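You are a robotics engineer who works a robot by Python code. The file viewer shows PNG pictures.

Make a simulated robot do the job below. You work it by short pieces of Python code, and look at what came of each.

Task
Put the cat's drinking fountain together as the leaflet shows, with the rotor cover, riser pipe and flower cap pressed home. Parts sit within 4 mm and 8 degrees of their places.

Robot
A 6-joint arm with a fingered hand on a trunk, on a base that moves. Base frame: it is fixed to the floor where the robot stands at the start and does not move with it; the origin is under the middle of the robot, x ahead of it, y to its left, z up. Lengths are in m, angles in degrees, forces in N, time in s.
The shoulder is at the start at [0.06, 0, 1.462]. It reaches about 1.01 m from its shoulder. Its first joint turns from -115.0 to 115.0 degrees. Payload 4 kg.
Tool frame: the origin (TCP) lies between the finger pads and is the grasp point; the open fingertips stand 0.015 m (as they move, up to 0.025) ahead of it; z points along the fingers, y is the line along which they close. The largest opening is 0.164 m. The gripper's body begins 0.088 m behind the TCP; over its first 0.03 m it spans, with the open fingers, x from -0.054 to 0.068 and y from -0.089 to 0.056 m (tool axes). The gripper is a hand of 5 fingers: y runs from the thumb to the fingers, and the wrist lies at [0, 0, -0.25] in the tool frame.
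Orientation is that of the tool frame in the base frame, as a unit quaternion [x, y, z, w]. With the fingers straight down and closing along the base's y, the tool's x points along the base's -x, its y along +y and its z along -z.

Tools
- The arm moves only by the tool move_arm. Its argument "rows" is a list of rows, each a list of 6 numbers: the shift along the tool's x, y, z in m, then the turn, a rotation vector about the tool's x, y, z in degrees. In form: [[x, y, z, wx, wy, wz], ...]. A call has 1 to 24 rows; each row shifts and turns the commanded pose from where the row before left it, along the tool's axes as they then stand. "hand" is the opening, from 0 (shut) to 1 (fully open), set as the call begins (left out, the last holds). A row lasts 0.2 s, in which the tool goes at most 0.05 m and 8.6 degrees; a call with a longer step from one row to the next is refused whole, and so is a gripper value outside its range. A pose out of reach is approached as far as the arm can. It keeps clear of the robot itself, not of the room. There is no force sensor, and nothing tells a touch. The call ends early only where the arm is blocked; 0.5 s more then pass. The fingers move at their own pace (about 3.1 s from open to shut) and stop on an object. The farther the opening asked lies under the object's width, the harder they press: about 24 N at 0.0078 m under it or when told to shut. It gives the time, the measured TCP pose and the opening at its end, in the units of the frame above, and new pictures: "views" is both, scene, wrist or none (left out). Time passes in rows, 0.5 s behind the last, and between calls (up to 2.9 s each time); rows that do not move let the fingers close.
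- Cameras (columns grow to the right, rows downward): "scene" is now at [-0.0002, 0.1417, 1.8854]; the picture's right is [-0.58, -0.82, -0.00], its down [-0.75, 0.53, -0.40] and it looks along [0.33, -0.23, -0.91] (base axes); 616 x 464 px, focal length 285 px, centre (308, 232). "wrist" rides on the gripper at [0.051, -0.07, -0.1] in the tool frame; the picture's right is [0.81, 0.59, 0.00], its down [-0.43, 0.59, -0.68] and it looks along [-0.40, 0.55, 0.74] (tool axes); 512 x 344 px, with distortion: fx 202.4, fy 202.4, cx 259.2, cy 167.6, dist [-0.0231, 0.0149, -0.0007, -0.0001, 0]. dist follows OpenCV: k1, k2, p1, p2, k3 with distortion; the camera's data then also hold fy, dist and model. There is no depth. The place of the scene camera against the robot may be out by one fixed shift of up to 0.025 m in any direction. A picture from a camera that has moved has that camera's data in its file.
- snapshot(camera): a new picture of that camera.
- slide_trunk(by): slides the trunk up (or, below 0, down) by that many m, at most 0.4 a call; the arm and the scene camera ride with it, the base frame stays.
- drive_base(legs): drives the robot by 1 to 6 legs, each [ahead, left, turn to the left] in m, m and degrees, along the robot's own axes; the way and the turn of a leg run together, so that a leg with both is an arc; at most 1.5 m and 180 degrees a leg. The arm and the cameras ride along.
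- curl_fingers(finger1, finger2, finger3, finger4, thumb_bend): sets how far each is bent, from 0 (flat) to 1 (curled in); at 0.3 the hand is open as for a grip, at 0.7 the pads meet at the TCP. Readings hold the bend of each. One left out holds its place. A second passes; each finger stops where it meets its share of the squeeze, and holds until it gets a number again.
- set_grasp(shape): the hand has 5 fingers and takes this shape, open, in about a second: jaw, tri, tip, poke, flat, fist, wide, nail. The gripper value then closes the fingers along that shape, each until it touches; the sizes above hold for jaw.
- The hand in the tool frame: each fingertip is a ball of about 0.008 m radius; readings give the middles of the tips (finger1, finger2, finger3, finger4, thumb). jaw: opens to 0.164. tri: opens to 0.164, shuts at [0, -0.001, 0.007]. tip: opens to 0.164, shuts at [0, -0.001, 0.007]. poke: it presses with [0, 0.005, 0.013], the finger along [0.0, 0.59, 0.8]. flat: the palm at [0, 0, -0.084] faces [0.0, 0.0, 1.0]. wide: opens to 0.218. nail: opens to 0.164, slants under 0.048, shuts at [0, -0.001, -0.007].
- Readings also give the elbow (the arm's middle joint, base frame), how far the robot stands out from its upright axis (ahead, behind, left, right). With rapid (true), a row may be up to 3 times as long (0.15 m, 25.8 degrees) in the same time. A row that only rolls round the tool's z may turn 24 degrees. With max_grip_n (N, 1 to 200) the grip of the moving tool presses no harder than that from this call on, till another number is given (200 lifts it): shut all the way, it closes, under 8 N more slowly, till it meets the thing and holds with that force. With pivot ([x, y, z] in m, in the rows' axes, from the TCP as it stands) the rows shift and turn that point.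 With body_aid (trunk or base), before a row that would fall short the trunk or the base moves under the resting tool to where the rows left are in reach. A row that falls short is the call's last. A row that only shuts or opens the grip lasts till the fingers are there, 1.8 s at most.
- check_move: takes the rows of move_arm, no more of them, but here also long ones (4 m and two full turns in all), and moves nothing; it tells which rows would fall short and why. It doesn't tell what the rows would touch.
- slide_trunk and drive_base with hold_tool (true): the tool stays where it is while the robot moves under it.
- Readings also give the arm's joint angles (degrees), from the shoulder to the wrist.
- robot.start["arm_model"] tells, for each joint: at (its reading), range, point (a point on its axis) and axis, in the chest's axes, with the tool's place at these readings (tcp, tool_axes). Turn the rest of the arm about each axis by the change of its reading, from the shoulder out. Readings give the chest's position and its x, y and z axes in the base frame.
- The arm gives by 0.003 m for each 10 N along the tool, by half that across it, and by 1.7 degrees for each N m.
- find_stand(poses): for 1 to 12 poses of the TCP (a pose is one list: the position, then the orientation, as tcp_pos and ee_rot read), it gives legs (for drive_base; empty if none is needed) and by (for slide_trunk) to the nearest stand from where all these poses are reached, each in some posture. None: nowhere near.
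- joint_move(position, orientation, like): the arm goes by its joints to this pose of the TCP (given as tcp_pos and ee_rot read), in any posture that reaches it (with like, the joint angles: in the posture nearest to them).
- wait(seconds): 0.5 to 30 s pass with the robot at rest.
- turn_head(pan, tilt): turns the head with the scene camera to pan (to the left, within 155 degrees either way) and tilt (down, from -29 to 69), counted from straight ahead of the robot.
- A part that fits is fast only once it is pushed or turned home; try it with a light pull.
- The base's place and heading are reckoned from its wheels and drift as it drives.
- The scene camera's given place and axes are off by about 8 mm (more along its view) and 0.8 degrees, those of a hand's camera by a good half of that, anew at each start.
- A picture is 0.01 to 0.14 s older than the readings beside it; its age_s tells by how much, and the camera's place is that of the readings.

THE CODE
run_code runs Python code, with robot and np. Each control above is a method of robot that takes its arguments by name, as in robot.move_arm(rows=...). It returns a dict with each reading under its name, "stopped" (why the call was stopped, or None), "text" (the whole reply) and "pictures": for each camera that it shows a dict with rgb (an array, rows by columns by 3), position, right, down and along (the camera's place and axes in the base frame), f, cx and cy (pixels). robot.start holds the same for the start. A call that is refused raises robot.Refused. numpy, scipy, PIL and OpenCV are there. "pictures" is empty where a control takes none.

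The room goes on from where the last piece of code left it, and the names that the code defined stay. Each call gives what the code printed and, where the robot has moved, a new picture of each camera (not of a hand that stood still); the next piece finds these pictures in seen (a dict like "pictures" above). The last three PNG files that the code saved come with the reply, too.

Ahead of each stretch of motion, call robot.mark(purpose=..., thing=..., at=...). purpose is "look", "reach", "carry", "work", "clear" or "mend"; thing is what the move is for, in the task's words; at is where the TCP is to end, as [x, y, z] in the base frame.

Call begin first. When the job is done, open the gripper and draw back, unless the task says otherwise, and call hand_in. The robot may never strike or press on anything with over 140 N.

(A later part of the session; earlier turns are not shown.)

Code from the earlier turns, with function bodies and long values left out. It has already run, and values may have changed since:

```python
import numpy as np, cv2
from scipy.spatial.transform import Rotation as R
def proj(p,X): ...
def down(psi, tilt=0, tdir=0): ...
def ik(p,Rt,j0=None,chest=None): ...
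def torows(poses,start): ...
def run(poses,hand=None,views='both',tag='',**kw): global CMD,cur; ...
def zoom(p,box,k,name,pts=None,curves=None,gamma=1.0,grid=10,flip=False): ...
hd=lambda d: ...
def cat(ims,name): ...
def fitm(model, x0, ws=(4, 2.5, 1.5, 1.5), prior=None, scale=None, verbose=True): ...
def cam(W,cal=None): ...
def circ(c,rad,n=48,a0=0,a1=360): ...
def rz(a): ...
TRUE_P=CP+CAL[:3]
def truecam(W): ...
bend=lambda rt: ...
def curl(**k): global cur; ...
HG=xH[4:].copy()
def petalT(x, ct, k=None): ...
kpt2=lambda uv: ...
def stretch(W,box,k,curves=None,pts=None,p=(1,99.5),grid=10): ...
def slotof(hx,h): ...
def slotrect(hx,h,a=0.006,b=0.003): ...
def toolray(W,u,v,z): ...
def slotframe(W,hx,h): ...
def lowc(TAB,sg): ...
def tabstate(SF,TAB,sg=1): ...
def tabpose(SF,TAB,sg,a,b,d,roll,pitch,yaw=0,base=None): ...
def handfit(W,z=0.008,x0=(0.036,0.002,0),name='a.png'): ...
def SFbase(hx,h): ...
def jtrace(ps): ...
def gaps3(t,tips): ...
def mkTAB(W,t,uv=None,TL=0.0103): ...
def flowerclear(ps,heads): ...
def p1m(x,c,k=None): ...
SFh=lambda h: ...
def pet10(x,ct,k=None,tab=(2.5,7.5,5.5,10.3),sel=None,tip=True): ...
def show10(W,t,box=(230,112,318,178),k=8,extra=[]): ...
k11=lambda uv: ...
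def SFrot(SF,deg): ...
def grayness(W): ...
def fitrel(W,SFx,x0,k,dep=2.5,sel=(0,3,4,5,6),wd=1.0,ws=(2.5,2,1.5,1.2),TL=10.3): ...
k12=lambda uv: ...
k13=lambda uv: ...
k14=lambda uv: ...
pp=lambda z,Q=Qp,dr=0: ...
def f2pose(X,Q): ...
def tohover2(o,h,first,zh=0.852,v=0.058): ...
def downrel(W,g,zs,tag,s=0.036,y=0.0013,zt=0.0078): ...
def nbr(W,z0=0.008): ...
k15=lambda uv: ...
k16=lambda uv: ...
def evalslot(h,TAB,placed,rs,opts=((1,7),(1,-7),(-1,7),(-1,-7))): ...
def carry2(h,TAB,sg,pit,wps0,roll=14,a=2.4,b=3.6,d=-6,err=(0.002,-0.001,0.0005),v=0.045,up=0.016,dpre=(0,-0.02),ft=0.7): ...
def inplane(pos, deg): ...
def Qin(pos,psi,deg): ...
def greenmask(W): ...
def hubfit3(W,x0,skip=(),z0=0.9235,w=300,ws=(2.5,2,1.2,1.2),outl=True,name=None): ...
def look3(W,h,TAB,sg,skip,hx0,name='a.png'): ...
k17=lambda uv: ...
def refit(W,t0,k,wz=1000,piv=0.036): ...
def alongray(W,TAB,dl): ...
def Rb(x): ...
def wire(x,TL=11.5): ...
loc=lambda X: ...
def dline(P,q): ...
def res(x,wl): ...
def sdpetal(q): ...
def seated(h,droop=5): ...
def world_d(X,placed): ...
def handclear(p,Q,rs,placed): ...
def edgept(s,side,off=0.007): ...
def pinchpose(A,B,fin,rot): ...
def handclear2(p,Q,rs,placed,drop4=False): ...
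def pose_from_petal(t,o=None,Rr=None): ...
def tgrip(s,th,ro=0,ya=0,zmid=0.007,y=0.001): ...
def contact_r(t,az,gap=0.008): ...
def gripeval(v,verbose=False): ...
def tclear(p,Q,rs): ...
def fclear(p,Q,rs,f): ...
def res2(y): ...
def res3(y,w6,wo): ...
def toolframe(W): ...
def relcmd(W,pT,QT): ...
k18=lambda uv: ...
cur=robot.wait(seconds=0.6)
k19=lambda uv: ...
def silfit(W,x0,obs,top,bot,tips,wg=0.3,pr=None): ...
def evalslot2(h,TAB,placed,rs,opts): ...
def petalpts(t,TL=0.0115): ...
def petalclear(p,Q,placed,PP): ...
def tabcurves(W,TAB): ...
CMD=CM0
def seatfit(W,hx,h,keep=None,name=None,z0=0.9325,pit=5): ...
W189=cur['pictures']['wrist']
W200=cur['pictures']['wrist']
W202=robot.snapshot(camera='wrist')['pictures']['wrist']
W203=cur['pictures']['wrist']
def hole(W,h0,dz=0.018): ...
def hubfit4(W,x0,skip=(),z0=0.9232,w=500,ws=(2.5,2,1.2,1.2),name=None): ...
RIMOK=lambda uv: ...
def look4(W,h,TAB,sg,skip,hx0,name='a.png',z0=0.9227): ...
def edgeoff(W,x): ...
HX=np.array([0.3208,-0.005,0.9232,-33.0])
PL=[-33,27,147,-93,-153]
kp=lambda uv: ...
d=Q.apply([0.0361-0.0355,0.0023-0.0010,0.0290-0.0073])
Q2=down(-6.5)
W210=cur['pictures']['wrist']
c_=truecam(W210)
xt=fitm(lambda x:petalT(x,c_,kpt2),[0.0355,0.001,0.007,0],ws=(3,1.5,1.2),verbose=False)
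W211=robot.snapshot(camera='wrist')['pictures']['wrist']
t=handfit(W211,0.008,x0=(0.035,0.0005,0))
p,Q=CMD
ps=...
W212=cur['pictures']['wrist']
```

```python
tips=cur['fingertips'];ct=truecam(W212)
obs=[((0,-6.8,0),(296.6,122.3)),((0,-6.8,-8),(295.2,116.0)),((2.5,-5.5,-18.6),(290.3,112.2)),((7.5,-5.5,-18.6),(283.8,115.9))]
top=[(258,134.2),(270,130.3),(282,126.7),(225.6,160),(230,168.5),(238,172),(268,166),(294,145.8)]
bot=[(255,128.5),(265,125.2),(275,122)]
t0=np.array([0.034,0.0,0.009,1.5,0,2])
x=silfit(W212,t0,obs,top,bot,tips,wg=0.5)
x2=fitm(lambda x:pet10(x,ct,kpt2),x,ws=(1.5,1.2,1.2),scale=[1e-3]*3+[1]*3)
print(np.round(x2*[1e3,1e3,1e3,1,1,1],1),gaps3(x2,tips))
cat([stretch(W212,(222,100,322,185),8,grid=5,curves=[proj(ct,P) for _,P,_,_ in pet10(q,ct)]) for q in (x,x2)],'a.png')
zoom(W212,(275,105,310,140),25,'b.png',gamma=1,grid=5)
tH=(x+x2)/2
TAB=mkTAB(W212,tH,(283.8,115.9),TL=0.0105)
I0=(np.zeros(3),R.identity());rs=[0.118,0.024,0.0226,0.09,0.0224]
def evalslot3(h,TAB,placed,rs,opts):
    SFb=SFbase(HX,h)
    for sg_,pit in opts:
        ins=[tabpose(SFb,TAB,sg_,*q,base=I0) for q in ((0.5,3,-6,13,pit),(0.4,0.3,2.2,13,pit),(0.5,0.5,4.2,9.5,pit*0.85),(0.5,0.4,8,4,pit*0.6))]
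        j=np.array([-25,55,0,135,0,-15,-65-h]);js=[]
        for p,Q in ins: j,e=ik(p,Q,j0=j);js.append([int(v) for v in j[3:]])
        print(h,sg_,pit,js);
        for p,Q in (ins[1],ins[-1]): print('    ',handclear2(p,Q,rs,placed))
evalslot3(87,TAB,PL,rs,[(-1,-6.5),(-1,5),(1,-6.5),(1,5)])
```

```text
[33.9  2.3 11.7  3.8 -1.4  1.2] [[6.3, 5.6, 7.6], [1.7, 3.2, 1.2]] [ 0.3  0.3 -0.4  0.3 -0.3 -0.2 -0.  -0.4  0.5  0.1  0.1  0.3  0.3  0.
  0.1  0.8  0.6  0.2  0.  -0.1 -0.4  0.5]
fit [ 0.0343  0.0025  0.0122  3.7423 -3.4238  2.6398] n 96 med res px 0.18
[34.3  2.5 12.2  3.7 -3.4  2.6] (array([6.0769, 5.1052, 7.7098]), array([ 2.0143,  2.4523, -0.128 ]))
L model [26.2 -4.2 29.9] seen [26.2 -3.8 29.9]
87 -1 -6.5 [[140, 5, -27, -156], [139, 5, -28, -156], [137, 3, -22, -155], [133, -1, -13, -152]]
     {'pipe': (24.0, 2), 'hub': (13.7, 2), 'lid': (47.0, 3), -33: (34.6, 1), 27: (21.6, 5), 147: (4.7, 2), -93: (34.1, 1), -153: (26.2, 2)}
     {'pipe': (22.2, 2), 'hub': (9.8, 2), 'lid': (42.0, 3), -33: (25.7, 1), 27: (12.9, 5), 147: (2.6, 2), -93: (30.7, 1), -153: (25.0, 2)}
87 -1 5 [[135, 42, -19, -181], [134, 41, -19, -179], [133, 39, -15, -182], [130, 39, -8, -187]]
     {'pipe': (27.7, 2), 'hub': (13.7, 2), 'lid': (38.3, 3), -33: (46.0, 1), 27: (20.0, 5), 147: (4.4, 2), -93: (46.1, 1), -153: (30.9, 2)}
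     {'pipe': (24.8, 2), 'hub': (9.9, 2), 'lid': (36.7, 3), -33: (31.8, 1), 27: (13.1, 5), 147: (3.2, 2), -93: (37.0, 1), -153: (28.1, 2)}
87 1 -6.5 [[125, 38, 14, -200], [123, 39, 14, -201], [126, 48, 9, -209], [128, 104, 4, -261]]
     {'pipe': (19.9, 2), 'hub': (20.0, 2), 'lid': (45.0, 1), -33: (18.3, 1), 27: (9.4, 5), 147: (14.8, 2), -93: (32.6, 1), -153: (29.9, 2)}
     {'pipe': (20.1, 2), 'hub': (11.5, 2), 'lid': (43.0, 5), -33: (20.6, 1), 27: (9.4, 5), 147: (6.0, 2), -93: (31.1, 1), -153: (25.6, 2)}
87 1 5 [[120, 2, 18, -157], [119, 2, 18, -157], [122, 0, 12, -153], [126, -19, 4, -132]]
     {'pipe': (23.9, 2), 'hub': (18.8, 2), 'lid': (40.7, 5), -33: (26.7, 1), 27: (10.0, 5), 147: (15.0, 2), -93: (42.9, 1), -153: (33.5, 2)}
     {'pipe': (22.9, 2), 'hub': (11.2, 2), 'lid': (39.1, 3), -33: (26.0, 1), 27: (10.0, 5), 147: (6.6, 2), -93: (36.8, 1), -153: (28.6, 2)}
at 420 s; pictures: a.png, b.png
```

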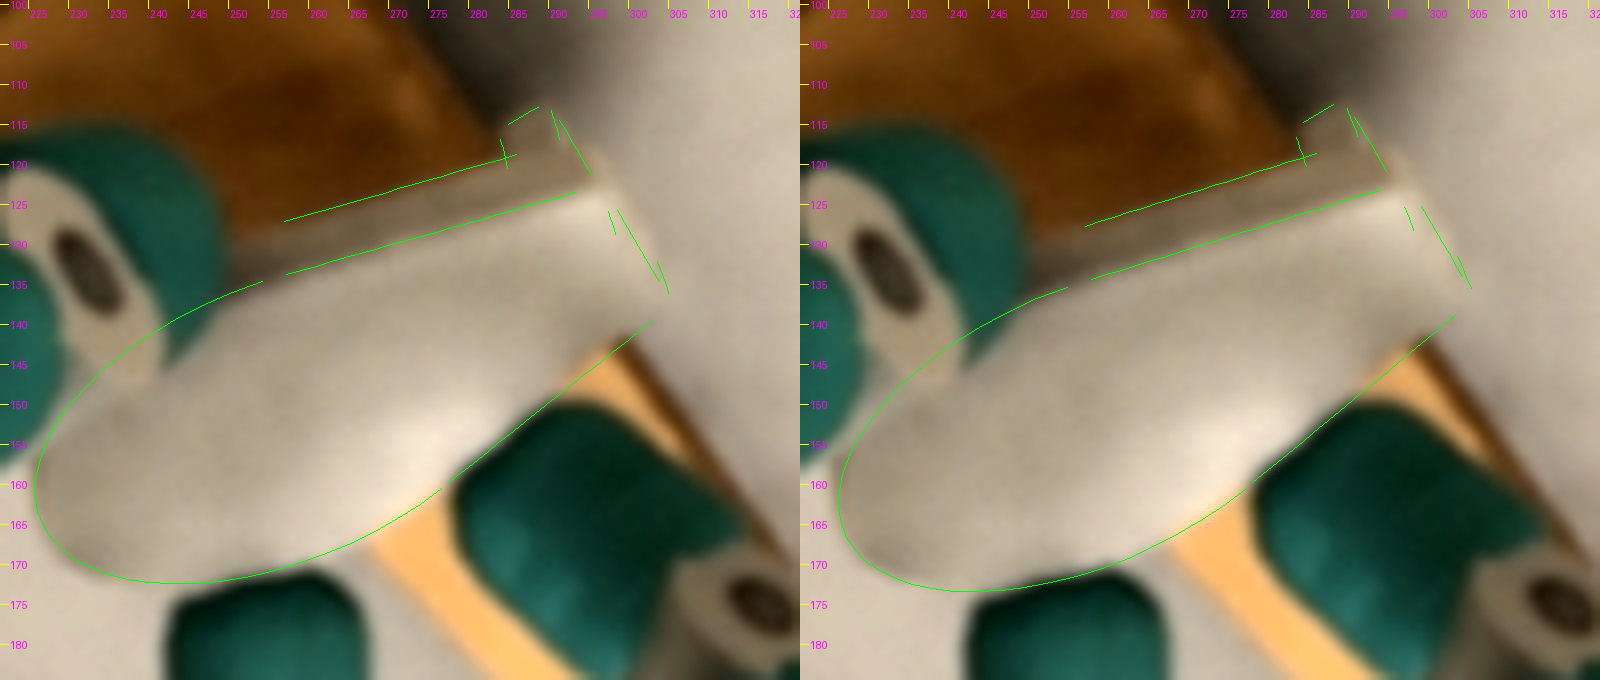

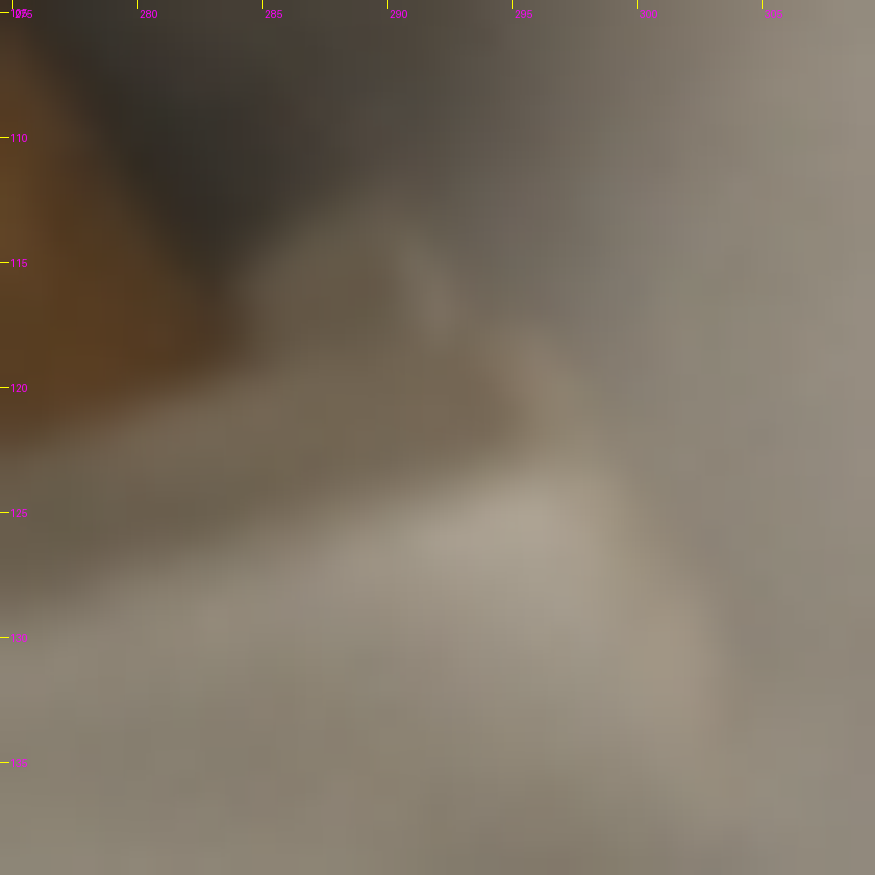

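```python
tH=x2.copy();rv=tH[:3]-TRUE_P;rv/=np.linalg.norm(rv);tH[:3]-=0.0015*rv;tH[4]=-3;tH[5]=2.2;print(tH*[1e3,1e3,1e3,1,1,1],gaps3(tH,tips))
TAB=mkTAB(W212,tH,(283.7,115.6),TL=0.0105)
hS=87;sg=-1
tl=lambda psi,f:down(psi)*R.from_euler('yx',[-3*f,10*f],degrees=True)
wps0=[(np.array([0.398,-0.55,0.875]),down(-1)),(np.array([0.385,-0.33,0.91]),down(16)),(np.array([0.385,-0.15,0.972]),down(38)),(np.array([0.377,-0.045,0.979]),tl(55,0.25))]
ps=carry2(hS,TAB,sg,-6.5,wps0,roll=13,a=0.5,b=3.2,d=-6.5,up=0.014,dpre=(0.026,-0.012),ft=0.7,v=0.048,err=(0.002,0,0))
print(len(ps),jtrace(ps));print(np.round([q[0] for q in ps],3))
print([(int(1000*np.linalg.norm(v[:2]-HX[:2])),round(float(v[2]),3)) for v in [q[0]+q[1].apply(lowc(TAB,sg)) for q in ps[-10:]]])
for p_,Q_ in ps[-8:]: print(handclear2(p_,Q_,rs,PL))
print(robot.check_move(rows=torows(ps,CMD)[:24])['text'][:300])
```

```text
[34.4723  1.6446 10.9904  3.7423 -3.      2.2   ] (array([6.631 , 5.5555, 6.8264]), array([ 0.8017,  1.4593, -0.9094]))
L model [26.4 -5.1 28.8] seen [26.5 -4.6 28.8]
21 [[59, 0, 35, -141], [72, 0, 28, -143], [83, 0, 22, -144], [92, 0, 17, -144], [100, 0, 12, -144], [106, 0, 8, -144], [112, 1, 4, -143], [118, 2, 1, -144], [123, -5, 0, -137], [127, -2, -2, -139], [130, -1, -2, -138], [132, 5, -4, -142], [133, 9, -6, -145], [135, 9, -9, -146], [136, 8, -13, -148], [138, 8, -17, -151], [139, 8, -21, -154], [140, 7, -24, -155], [140, 7, -26, -156], [140, 6, -27, -157], [140, 6, -27, -157]]
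[[ 0.407 -0.605  0.865]
 [ 0.4   -0.559  0.873]
 [ 0.396 -0.514  0.881]
 [ 0.393 -0.467  0.888]
 [ 0.39  -0.421  0.895]
 [ 0.388 -0.375  0.903]
 [ 0.385 -0.329  0.911]
 [ 0.385 -0.285  0.926]
 [ 0.385 -0.241  0.941]
 [ 0.385 -0.196  0.956]
 [ 0.385 -0.152  0.971]
 [ 0.382 -0.105  0.975]
 [ 0.378 -0.059  0.978]
 [ 0.369 -0.028  0.978]
 [ 0.359 -0.005  0.977]
 [ 0.348  0.018  0.975]
 [ 0.336  0.033  0.973]
 [ 0.327  0.037  0.969]
 [ 0.321  0.04   0.967]
 [ 0.318  0.041  0.965]
 [ 0.317  0.042  0.961]]
[(120, 0.945), (80, 0.948), (54, 0.948), (34, 0.946), (19, 0.945), (17, 0.941), (18, 0.938), (20, 0.936), (22, 0.934), (22, 0.93)]
{'pipe': (33.7, 2), 'hub': (39.7, 2), 'lid': (72.7, 5), -33: (31.7, 2), 27: (33.4, 3), 147: (55.3, 2), -93: (34.5, 2), -153: (45.9, 2)}
{'pipe': (21.2, 2), 'hub': (37.2, 2), 'lid': (73.4, 2), -33: (28.0, 2), 27: (28.7, 2), 147: (40.2, 2), -93: (30.5, 2), -153: (37.2, 2)}
{'pipe': (18.7, 2), 'hub': (35.2, 2), 'lid': (71.4, 2), -33: (31.1, 2), 27: (26.2, 2), 147: (29.5, 2), -93: (37.1, 2), -153: (35.7, 2)}
{'pipe': (21.4, 2), 'hub': (31.7, 2), 'lid': (66.9, 3), -33: (38.9, 2), 27: (28.3, 2), 147: (25.1, 2), -93: (43.5, 2), -153: (34.8, 2)}
{'pipe': (23.0, 2), 'hub': (28.1, 2), 'lid': (62.8, 3), -33: (43.1, 2), 27: (30.4, 5), 147: (20.9, 2), -93: (44.2, 2), -153: (32.7, 2)}
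{'pipe': (24.9, 2), 'hub': (26.0, 2), 'lid': (59.9, 3), -33: (46.1, 2), 27: (30.2, 5), 147: (18.2, 2), -93: (45.3, 2), -153: (32.3, 2)}
{'pipe': (26.2, 2), 'hub': (24.5, 2), 'lid': (57.7, 3), -33: (45.2, 1), 27: (30.1, 5), 147: (16.2, 2), -93: (45.0, 1), -153: (32.2, 2)}
{'pipe': (25.4, 2), 'hub': (20.8, 2), 'lid': (53.8, 3), -33: (41.4, 1), 27: (27.2, 5), 147: (12.2, 2), -93: (41.3, 1), -153: (30.3, 2)}
every row is in reach
fingertips at the last pose, as now bent (base frame): [[0.356, -0.07, 0.972], [0.302, 0.028, 0.947], [0.303, 0.057, 0.95], [0.345, 0.128, 0.963], [0.342, 0.042, 0.956]]
at 420 s; pictures: scene, wrist
```

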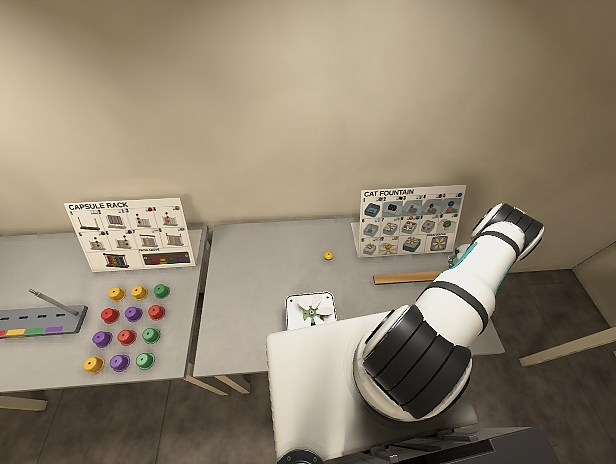

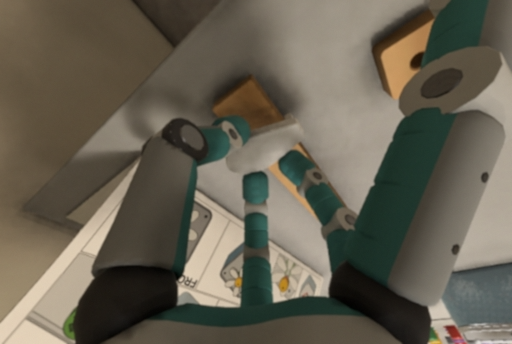

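```python
wps0[-1]=(np.array([0.383,-0.04,0.981]),tl(55,0.25))
ps=carry2(hS,TAB,sg,-6.5,wps0,roll=13,a=0.5,b=3.2,d=-6.5,up=0.017,dpre=(0.028,-0.002),ft=0.7,v=0.048,err=(0.002,0,0))
rr=[(int(1000*np.linalg.norm(v[:2]-HX[:2])),round(float(v[2]),3)) for v in [q[0]+q[1].apply(lowc(TAB,sg)) for q in ps[-10:]]];print(len(ps),rr,jtrace(ps)[-8:])
assert min(r for r,z in rr)>=21
robot.mark(purpose='carry',thing='petal 6',at=[float(v) for v in ps[-1][0]])
run(ps,views='wrist',tag='petal6 carry');W213=cur['pictures']['wrist']
print(np.array(cur['fingertips'])[[1,2,4]]*1000)
cat([stretch(W,(222,100,322,185),8,grid=5,curves=[proj(ct,P) for _,P,_,_ in pet10(x2,ct)]) for W in (W212,W213)],'b.png')
stretch(W213,(250,45,380,160),8).save('c.png')
```

```text
21 [(119, 0.946), (80, 0.95), (53, 0.95), (33, 0.949), (23, 0.947), (24, 0.944), (22, 0.939), (22, 0.936), (22, 0.934), (22, 0.93)] [[134, 10, -8, -147], [136, 9, -12, -148], [137, 9, -16, -151], [138, 8, -20, -153], [140, 7, -23, -155], [140, 7, -25, -156], [140, 6, -27, -157], [140, 6, -27, -157]]
t 425.5 tcp [0.3203 0.0434 0.9618] err mm [3.3 1.6 1. ] rot err [-0.1  0.3  0. ] w 0.0989 j [-29.3, 55.7, 0.0, 139.8, 5.9, -26.5, -157.6] chest z 1.4407 stopped None
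[[ 14.   19.2   9.9]
 [-15.   16.9   7.7]
 [  0.4 -22.4   9.2]]
at 426 s; pictures: scene, wrist, b.png, c.png
```

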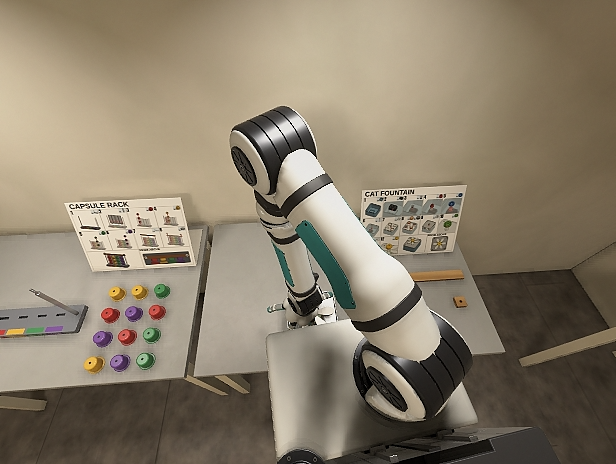

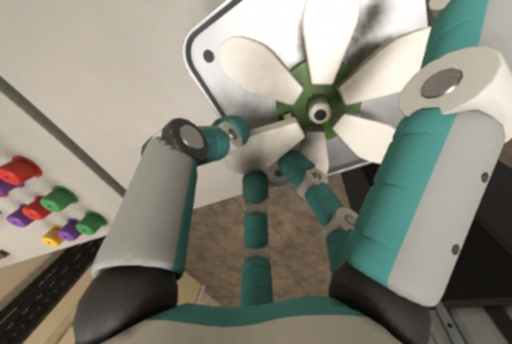

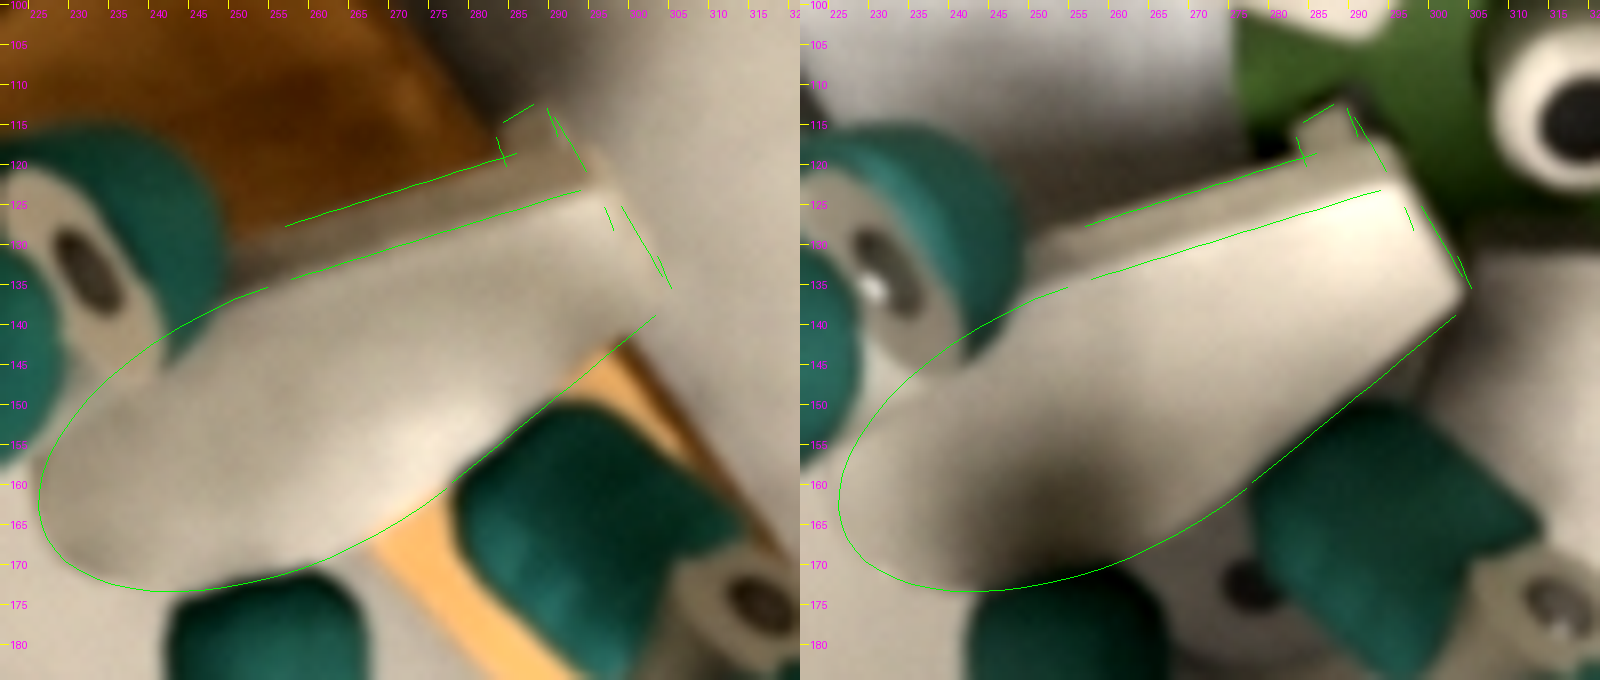

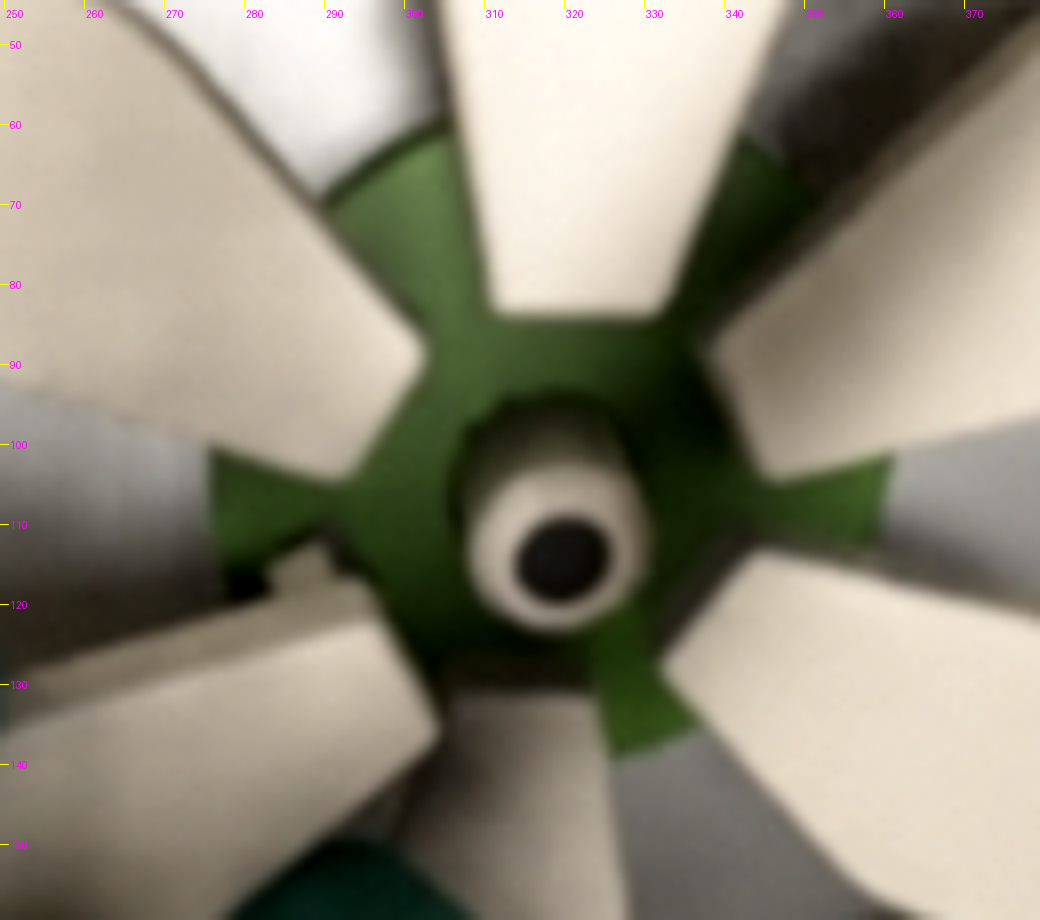

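```python
def hubfit5(W,x0,z0=0.9228,w=500,ws=(2,1.5,1.2,1.2),name=None,useslot=True,yw=0.3):
    c=cam(W);a=cv2.GaussianBlur(W['rgb'].astype(np.float32),(0,0),0.6);G2=(a[...,2]/(a[...,1]+1)<0.72)&(a[...,1]>a[...,0]*1.08);G=greenmask(W)
    at=lambda M,uv:M[np.clip(np.round(uv[:,1]).astype(int),0,343),np.clip(np.round(uv[:,0]).astype(int),0,511)]
    def m(x):
        out=[];h=hd(c['position']-[x[0],x[1],0])
        P,Pi,Po=[circ(x[:3],HG[0]+e,120,h+80,h+280) for e in(0,-0.002,0.0025)]
        out.append((c,P,None,at(G2,proj(c,Pi))&~at(G,proj(c,Po))))
        P,Pi,Po=[circ(np.array(x[:3])-[0,0,HG[1]],HG[0]+e,60,h-60,h+60) for e in(0,-0.002,0.0025)]
        out.append((c,P,None,at(G2,proj(c,Pi))&~at(G,proj(c,Po))))
        out.append((c,circ([x[0],x[1],x[2]+0.018],0.00362,24),None,None))
        if useslot:
            sp,hh=slotof(x,hS);f=lambda a_,b_,n:sp+rz(hh).apply(np.linspace(a_,b_,n))
            out.append((c,f([HG[4]-0.0008,-HG[3],0],[-HG[4]+0.0008,-HG[3],0],6),None,None))
            out.append((c,f([-HG[4],-HG[3]+0.0008,0],[-HG[4],-HG[3]+0.006,0],6),None,None))
        return out
    x=fitm(m,[x0[0],x0[1],z0,x0[3]],ws=ws,prior=lambda x:np.array([(x[2]-z0)*w,(x[3]-x0[3])*yw]))
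    if name:
        M=m(x);u,v=proj(c,x[:3])[0]
        stretch(W,(int(u-50),int(v-48),int(u+50),int(v+42)),10,pts=np.vstack([proj(c,P)[k if k is not None else slice(None)] for _,P,_,k in M]),curves=[proj(c,circ(x[:3],HG[0],60))]).save(name)
    return x
TAB=(toolray(W213,283.0,115.3,0.0288),TAB[1])
h0=hubfit5(W213,[0.3208,-0.005,0.9228,-32],useslot=False)
hx=hubfit5(W213,[h0[0],h0[1],0,-31.5],name='c.png',yw=0.05);SF=slotframe(W213,hx,hS);print(tabstate(SF,TAB,sg))
def view5(W,hx,name='a.png'):
    ct=truecam(W);L,Rt=TAB
    tb=[L+Rt.apply(np.array(q)/1000) for q in([[0,0,-11],[0,0,0],[5,0,0],[5,0,-11]],[[5,0,0],[5,11,0]])]
    u,v=proj(ct,L)[0];box=(u-12,v-14,u+20,v+18)
    cat([zoom(W,box,22,None,gamma=0.6,grid=5,curves=[proj(cam(W),slotrect(hx,hS))]+[proj(ct,P) for P in tb]),zoom(W,box,22,None,gamma=0.6,grid=5)],name)
view5(W213,hx)
for h in (27,-33,-93,-153): seatfit(W213,hx,h,keep=lambda uv:(uv[:,1]>3)&(uv[:,0]<398))
```

```text
fit [  0.3216  -0.0051   0.9227 -32.    ] n 64 med res px 0.24
fit [  0.3227  -0.0053   0.9244 -29.0725] n 80 med res px 0.28
{'a': -0.43, 'b': 3.75, 'd': -5.92, 'pitch': -6.45, 'roll': 12.64, 'yaw': 3.74}
slot 30.9 root r,t,z above hub [15.3  0.8  4. ] dyaw -3.2 droop 2.1 roll -7.7
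slot -29.1 root r,t,z above hub [13.2 -2.9 -3.7] dyaw 4.3 droop -21.7 roll 4.3
slot -89.1 root r,t,z above hub [16.3 -6.  -4.4] dyaw 8.0 droop -22.8 roll -4.3
slot -149.1 root r,t,z above hub [18.8 -2.5  2.2] dyaw -3.1 droop 2.9 roll -1.3
at 426 s; pictures: c.png, a.png
```

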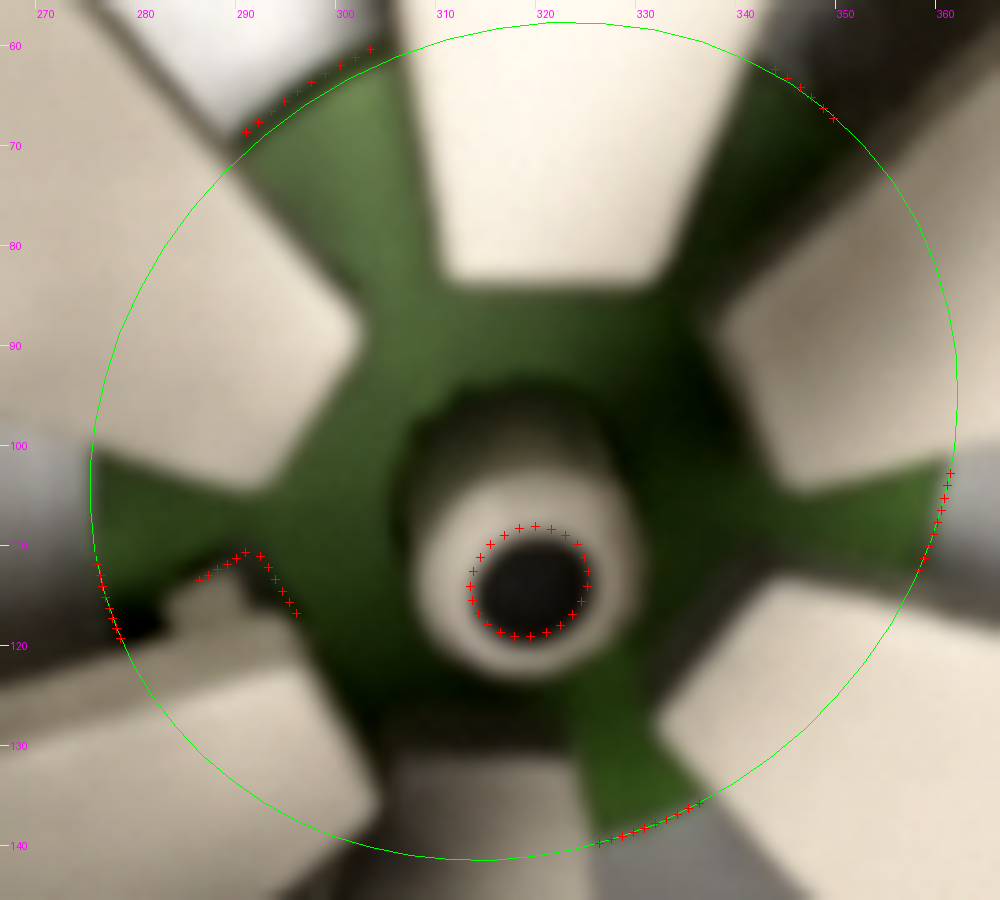

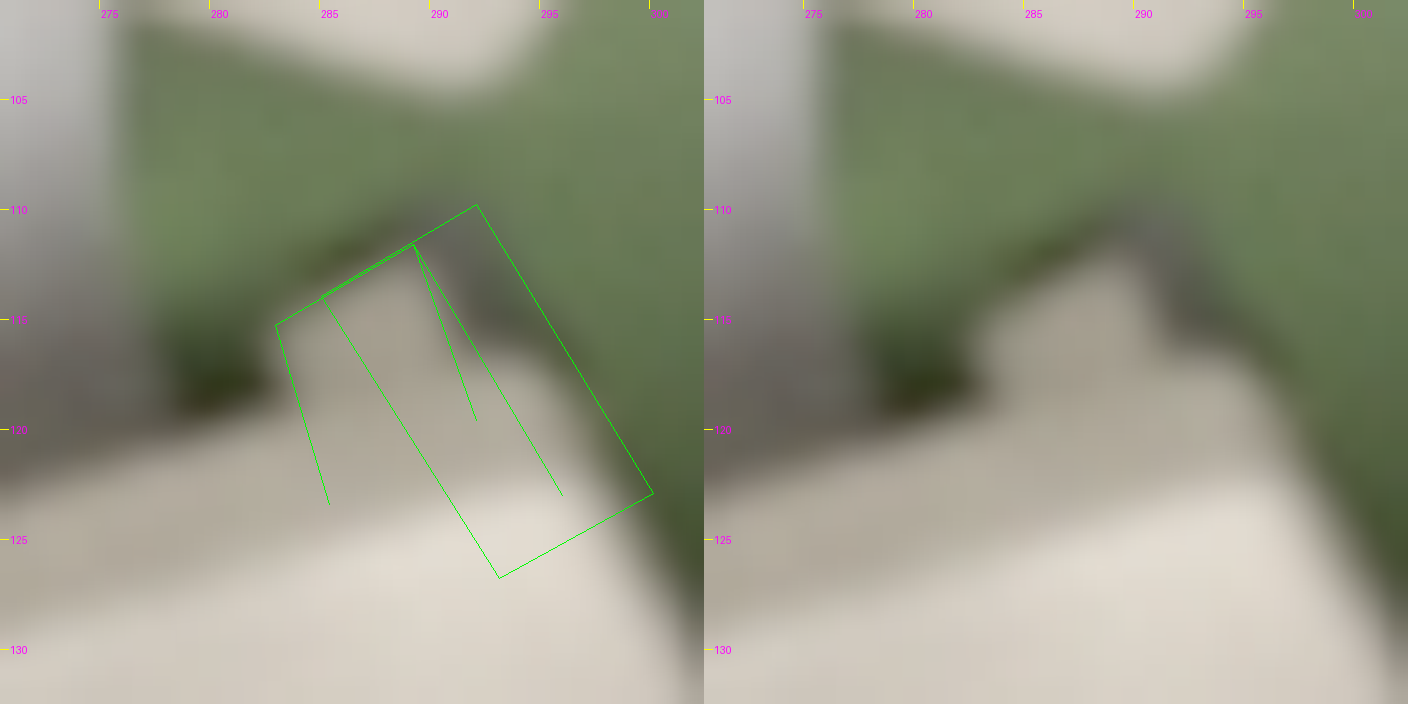

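```python
def hubfit5(W,x0,z0=0.9228,w=800,ws=(2,1.5,1.2,1.2),name=None,useslot=True,yw=0.2):
    c=cam(W);a=cv2.GaussianBlur(W['rgb'].astype(np.float32),(0,0),0.6);G2=(a[...,2]/(a[...,1]+1)<0.72)&(a[...,1]>a[...,0]*1.08);G=greenmask(W)
    at=lambda M,uv:M[np.clip(np.round(uv[:,1]).astype(int),0,343),np.clip(np.round(uv[:,0]).astype(int),0,511)]
    def m(x):
        out=[];h=hd(c['position']-[x[0],x[1],0])
        P,Pi,Po=[circ(x[:3],HG[0]+e,120,h+70,h+290) for e in(0,-0.002,0.0025)]
        out.append((c,P,None,at(G2,proj(c,Pi))&~at(G,proj(c,Po))))
        out.append((c,circ([x[0],x[1],x[2]+0.018],0.00362,24),None,None))
        if useslot:
            sp,hh=slotof(x,hS);f=lambda a_,b_,n:sp+rz(hh).apply(np.linspace(a_,b_,n));cc=proj(c,sp)[0]
            for P in (f([HG[4]-0.0012,-HG[3],0],[-HG[4]+0.0008,-HG[3],0],6),f([-HG[4],-HG[3]+0.0008,0],[-HG[4],-HG[3]+0.005,0],6)):
                uv=proj(c,P);tg=uv[-1]-uv[0];n=np.array([tg[1],-tg[0]]);s=np.sign(n@(uv.mean(0)-cc))
                out.append((c,P,s*np.array([0,1.5,-0.8]),None))
        return out
    x=fitm(m,[x0[0],x0[1],z0,x0[3]],ws=ws,prior=lambda x:np.array([(x[2]-z0)*w,(x[3]-x0[3])*yw]))
    if name:
        M=m(x);u,v=proj(c,x[:3])[0]
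        stretch(W,(int(u-50),int(v-48),int(u+50),int(v+42)),10,pts=np.vstack([proj(c,P)[k if k is not None else slice(None)] for _,P,_,k in M]),curves=[proj(c,circ(x[:3],HG[0],60))]).save(name)
    return x
for y0 in (-34,-32):
    hx=hubfit5(W213,[h0[0],h0[1],0,y0],name='c.png',yw=0.05);SF=slotframe(W213,hx,hS);print(tabstate(SF,TAB,sg))
view5(W213,hx)
print(W213['rgb'][106:118,282:298,1])
```

```text
fit [  0.3219  -0.005    0.9232 -35.3009] n 68 med res px 0.19
{'a': 0.15, 'b': 2.12, 'd': -7.09, 'pitch': -6.45, 'roll': 12.64, 'yaw': -2.49}
fit [  0.3219  -0.005    0.9232 -35.2909] n 68 med res px 0.19
{'a': 0.15, 'b': 2.12, 'd': -7.09, 'pitch': -6.45, 'roll': 12.64, 'yaw': -2.48}
[[ 79  76  78  78  78  79  79  77  80  82  83  84  85  84  83  82]
 [ 79  80  78  78  78  78  79  78  77  76  78  80  80  82  80  79]
 [ 78  78  77  77  77  78  78  75  73  73  75  77  79  80  79  78]
 [ 77  76  76  78  77  74  72  69  67  67  71  74  76  77  75  78]
 [ 76  75  76  76  72  67  61  58  58  61  64  69  74  76  75  76]
 [ 73  71  69  66  60  53  48  50  52  56  58  63  71  73  74  74]
 [ 67  64  58  52  43  43  54  61  58  52  53  58  66  73  74  74]
 [ 60  58  53  47  53  68  83  87  75  56  49  50  59  68  72  71]
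 [ 51  53  59  69  85 100 107 107  91  63  46  45  51  60  66  69]
 [ 45  59  78  93 105 113 113 114 102  73  49  42  44  50  58  65]
 [ 43  65  92 106 112 114 115 115 107  86  64  57  52  49  50  58]
 [ 34  61  90 106 111 113 113 115 111 102  93  91  86  70  52  53]]
at 426 s; pictures: c.png, a.png
```

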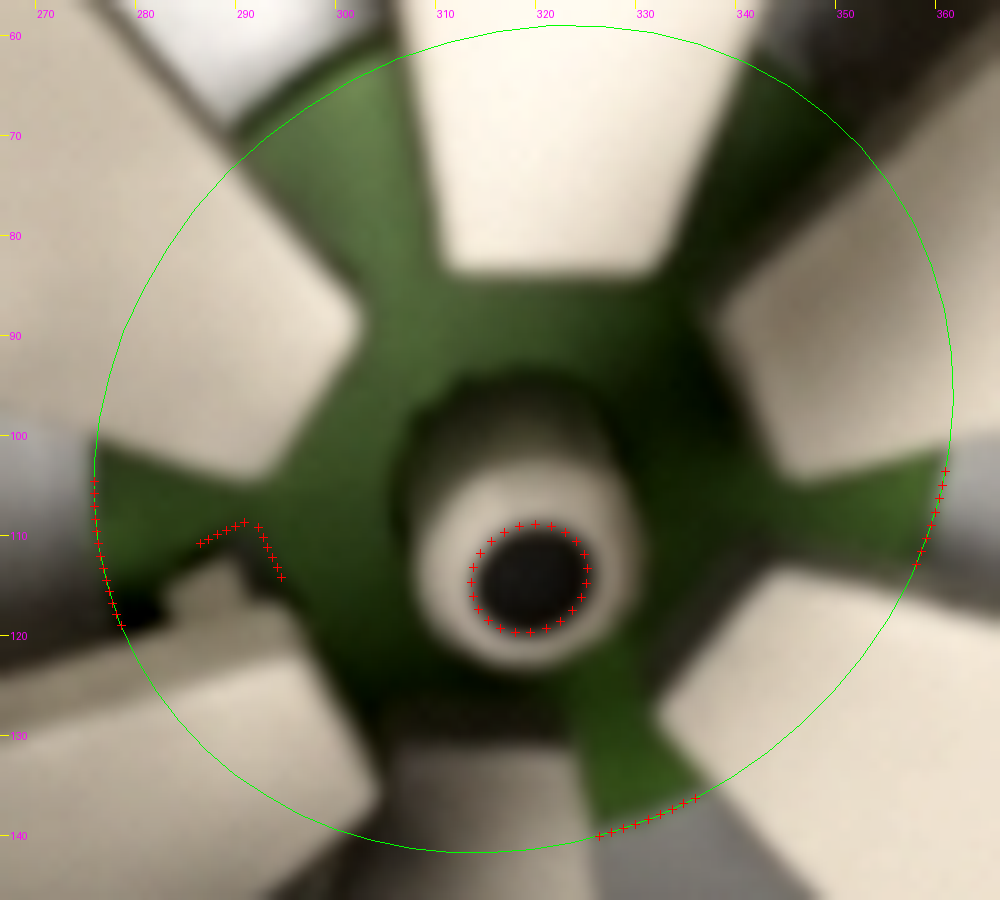

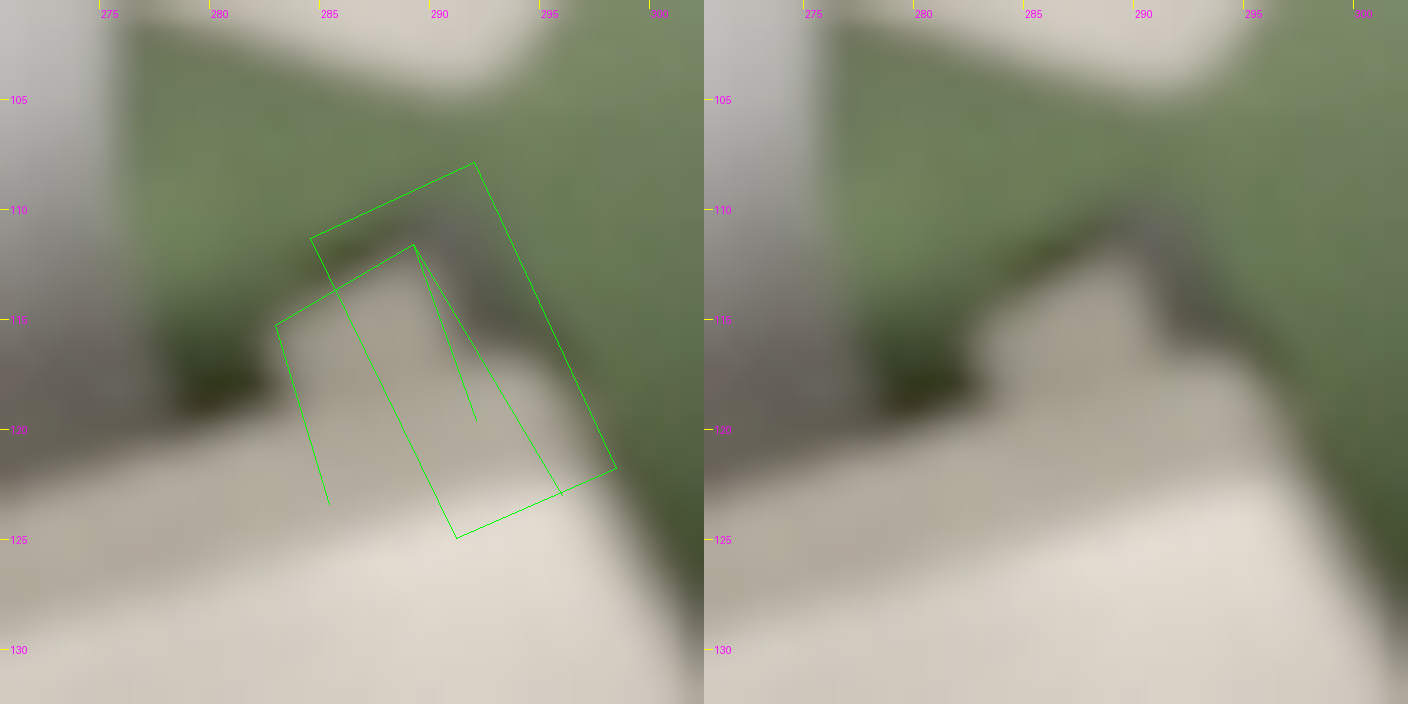

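```python
hx=hubfit5(W213,[h0[0],h0[1],0,-33.5],yw=0.6);SF=slotframe(W213,hx,hS);print(tabstate(SF,TAB,sg))
I0=CMD
seq=[(0,2.4,-4.5),(-0.2,2.4,-2.2),(-0.3,2.4,-0.9),(0.2,2.2,0.0),(0.7,1.9,0.6),(0.7,1.2,1.1),(0.6,0.7,1.5)]
ps=[tabpose(SF,TAB,sg,*s,13,-6.5,base=I0) for s in seq];print(jtrace(ps)[-1])
robot.mark(purpose='carry',thing='petal 6',at=[float(v) for v in ps[-1][0]])
run(ps,views='wrist');W214=cur['pictures']['wrist']
print(np.array(cur['fingertips'])[[1,2,4]]*1000)
for W in (W213,W214): print(edgeoff(W,x2))
cat([stretch(W,(222,95,322,180),8,grid=5,curves=[proj(ct,P) for _,P,_,_ in pet10(x2,ct)]) for W in (W213,W214)],'b.png')
hx2=hubfit5(W214,hx,useslot=False,name='c.png');SF2=slotframe(W214,hx2,hS);print(tabstate(SF2,TAB,sg));view5(W214,hx2)
```

```text
fit [  0.3219  -0.005    0.9233 -34.9571] n 68 med res px 0.21
{'a': 0.11, 'b': 2.2, 'd': -7.04, 'pitch': -6.45, 'roll': 12.64, 'yaw': -2.15}
[139, 7, -29, -156]
t 427.4 tcp [0.3183 0.0404 0.9529] err mm [ 2.  -1.   0.6] rot err [-0.2  0.3  0.3] w 0.0989 j [-30.1, 57.5, 0.0, 139.1, 7.5, -27.8, -156.3] chest z 1.4407 stopped None
[[ 14.   19.2   9.9]
 [-15.   16.9   7.7]
 [  0.4 -22.4   9.2]]
[0.34, 0.03, 1.13, 1.39, -0.94, -0.14, -0.14, [-0.6, -0.59, -0.77, -0.83], [-0.86, -0.8, -0.79, -0.83], [-0.63, -0.07, 1.38, -0.51], [-0.16, -0.13, -0.3, -0.4]]
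[0.03, -0.61, 0.54, 1.25, -0.91, -0.23, 0.31, [-0.61, -0.61, -0.68, -0.86], [-0.92, -0.81, -0.77, -0.86], [-0.58, -0.01, 1.3, -0.74], [-0.07, -0.1, -0.29, -0.33]]
fit [  0.3207  -0.0055   0.9228 -34.9571] n 55 med res px 0.12
{'a': 0.96, 'b': 0.51, 'd': 1.7, 'pitch': -6.21, 'roll': 13.16, 'yaw': -0.19}
at 427 s; pictures: scene, wrist, b.png, c.png, a.png
```

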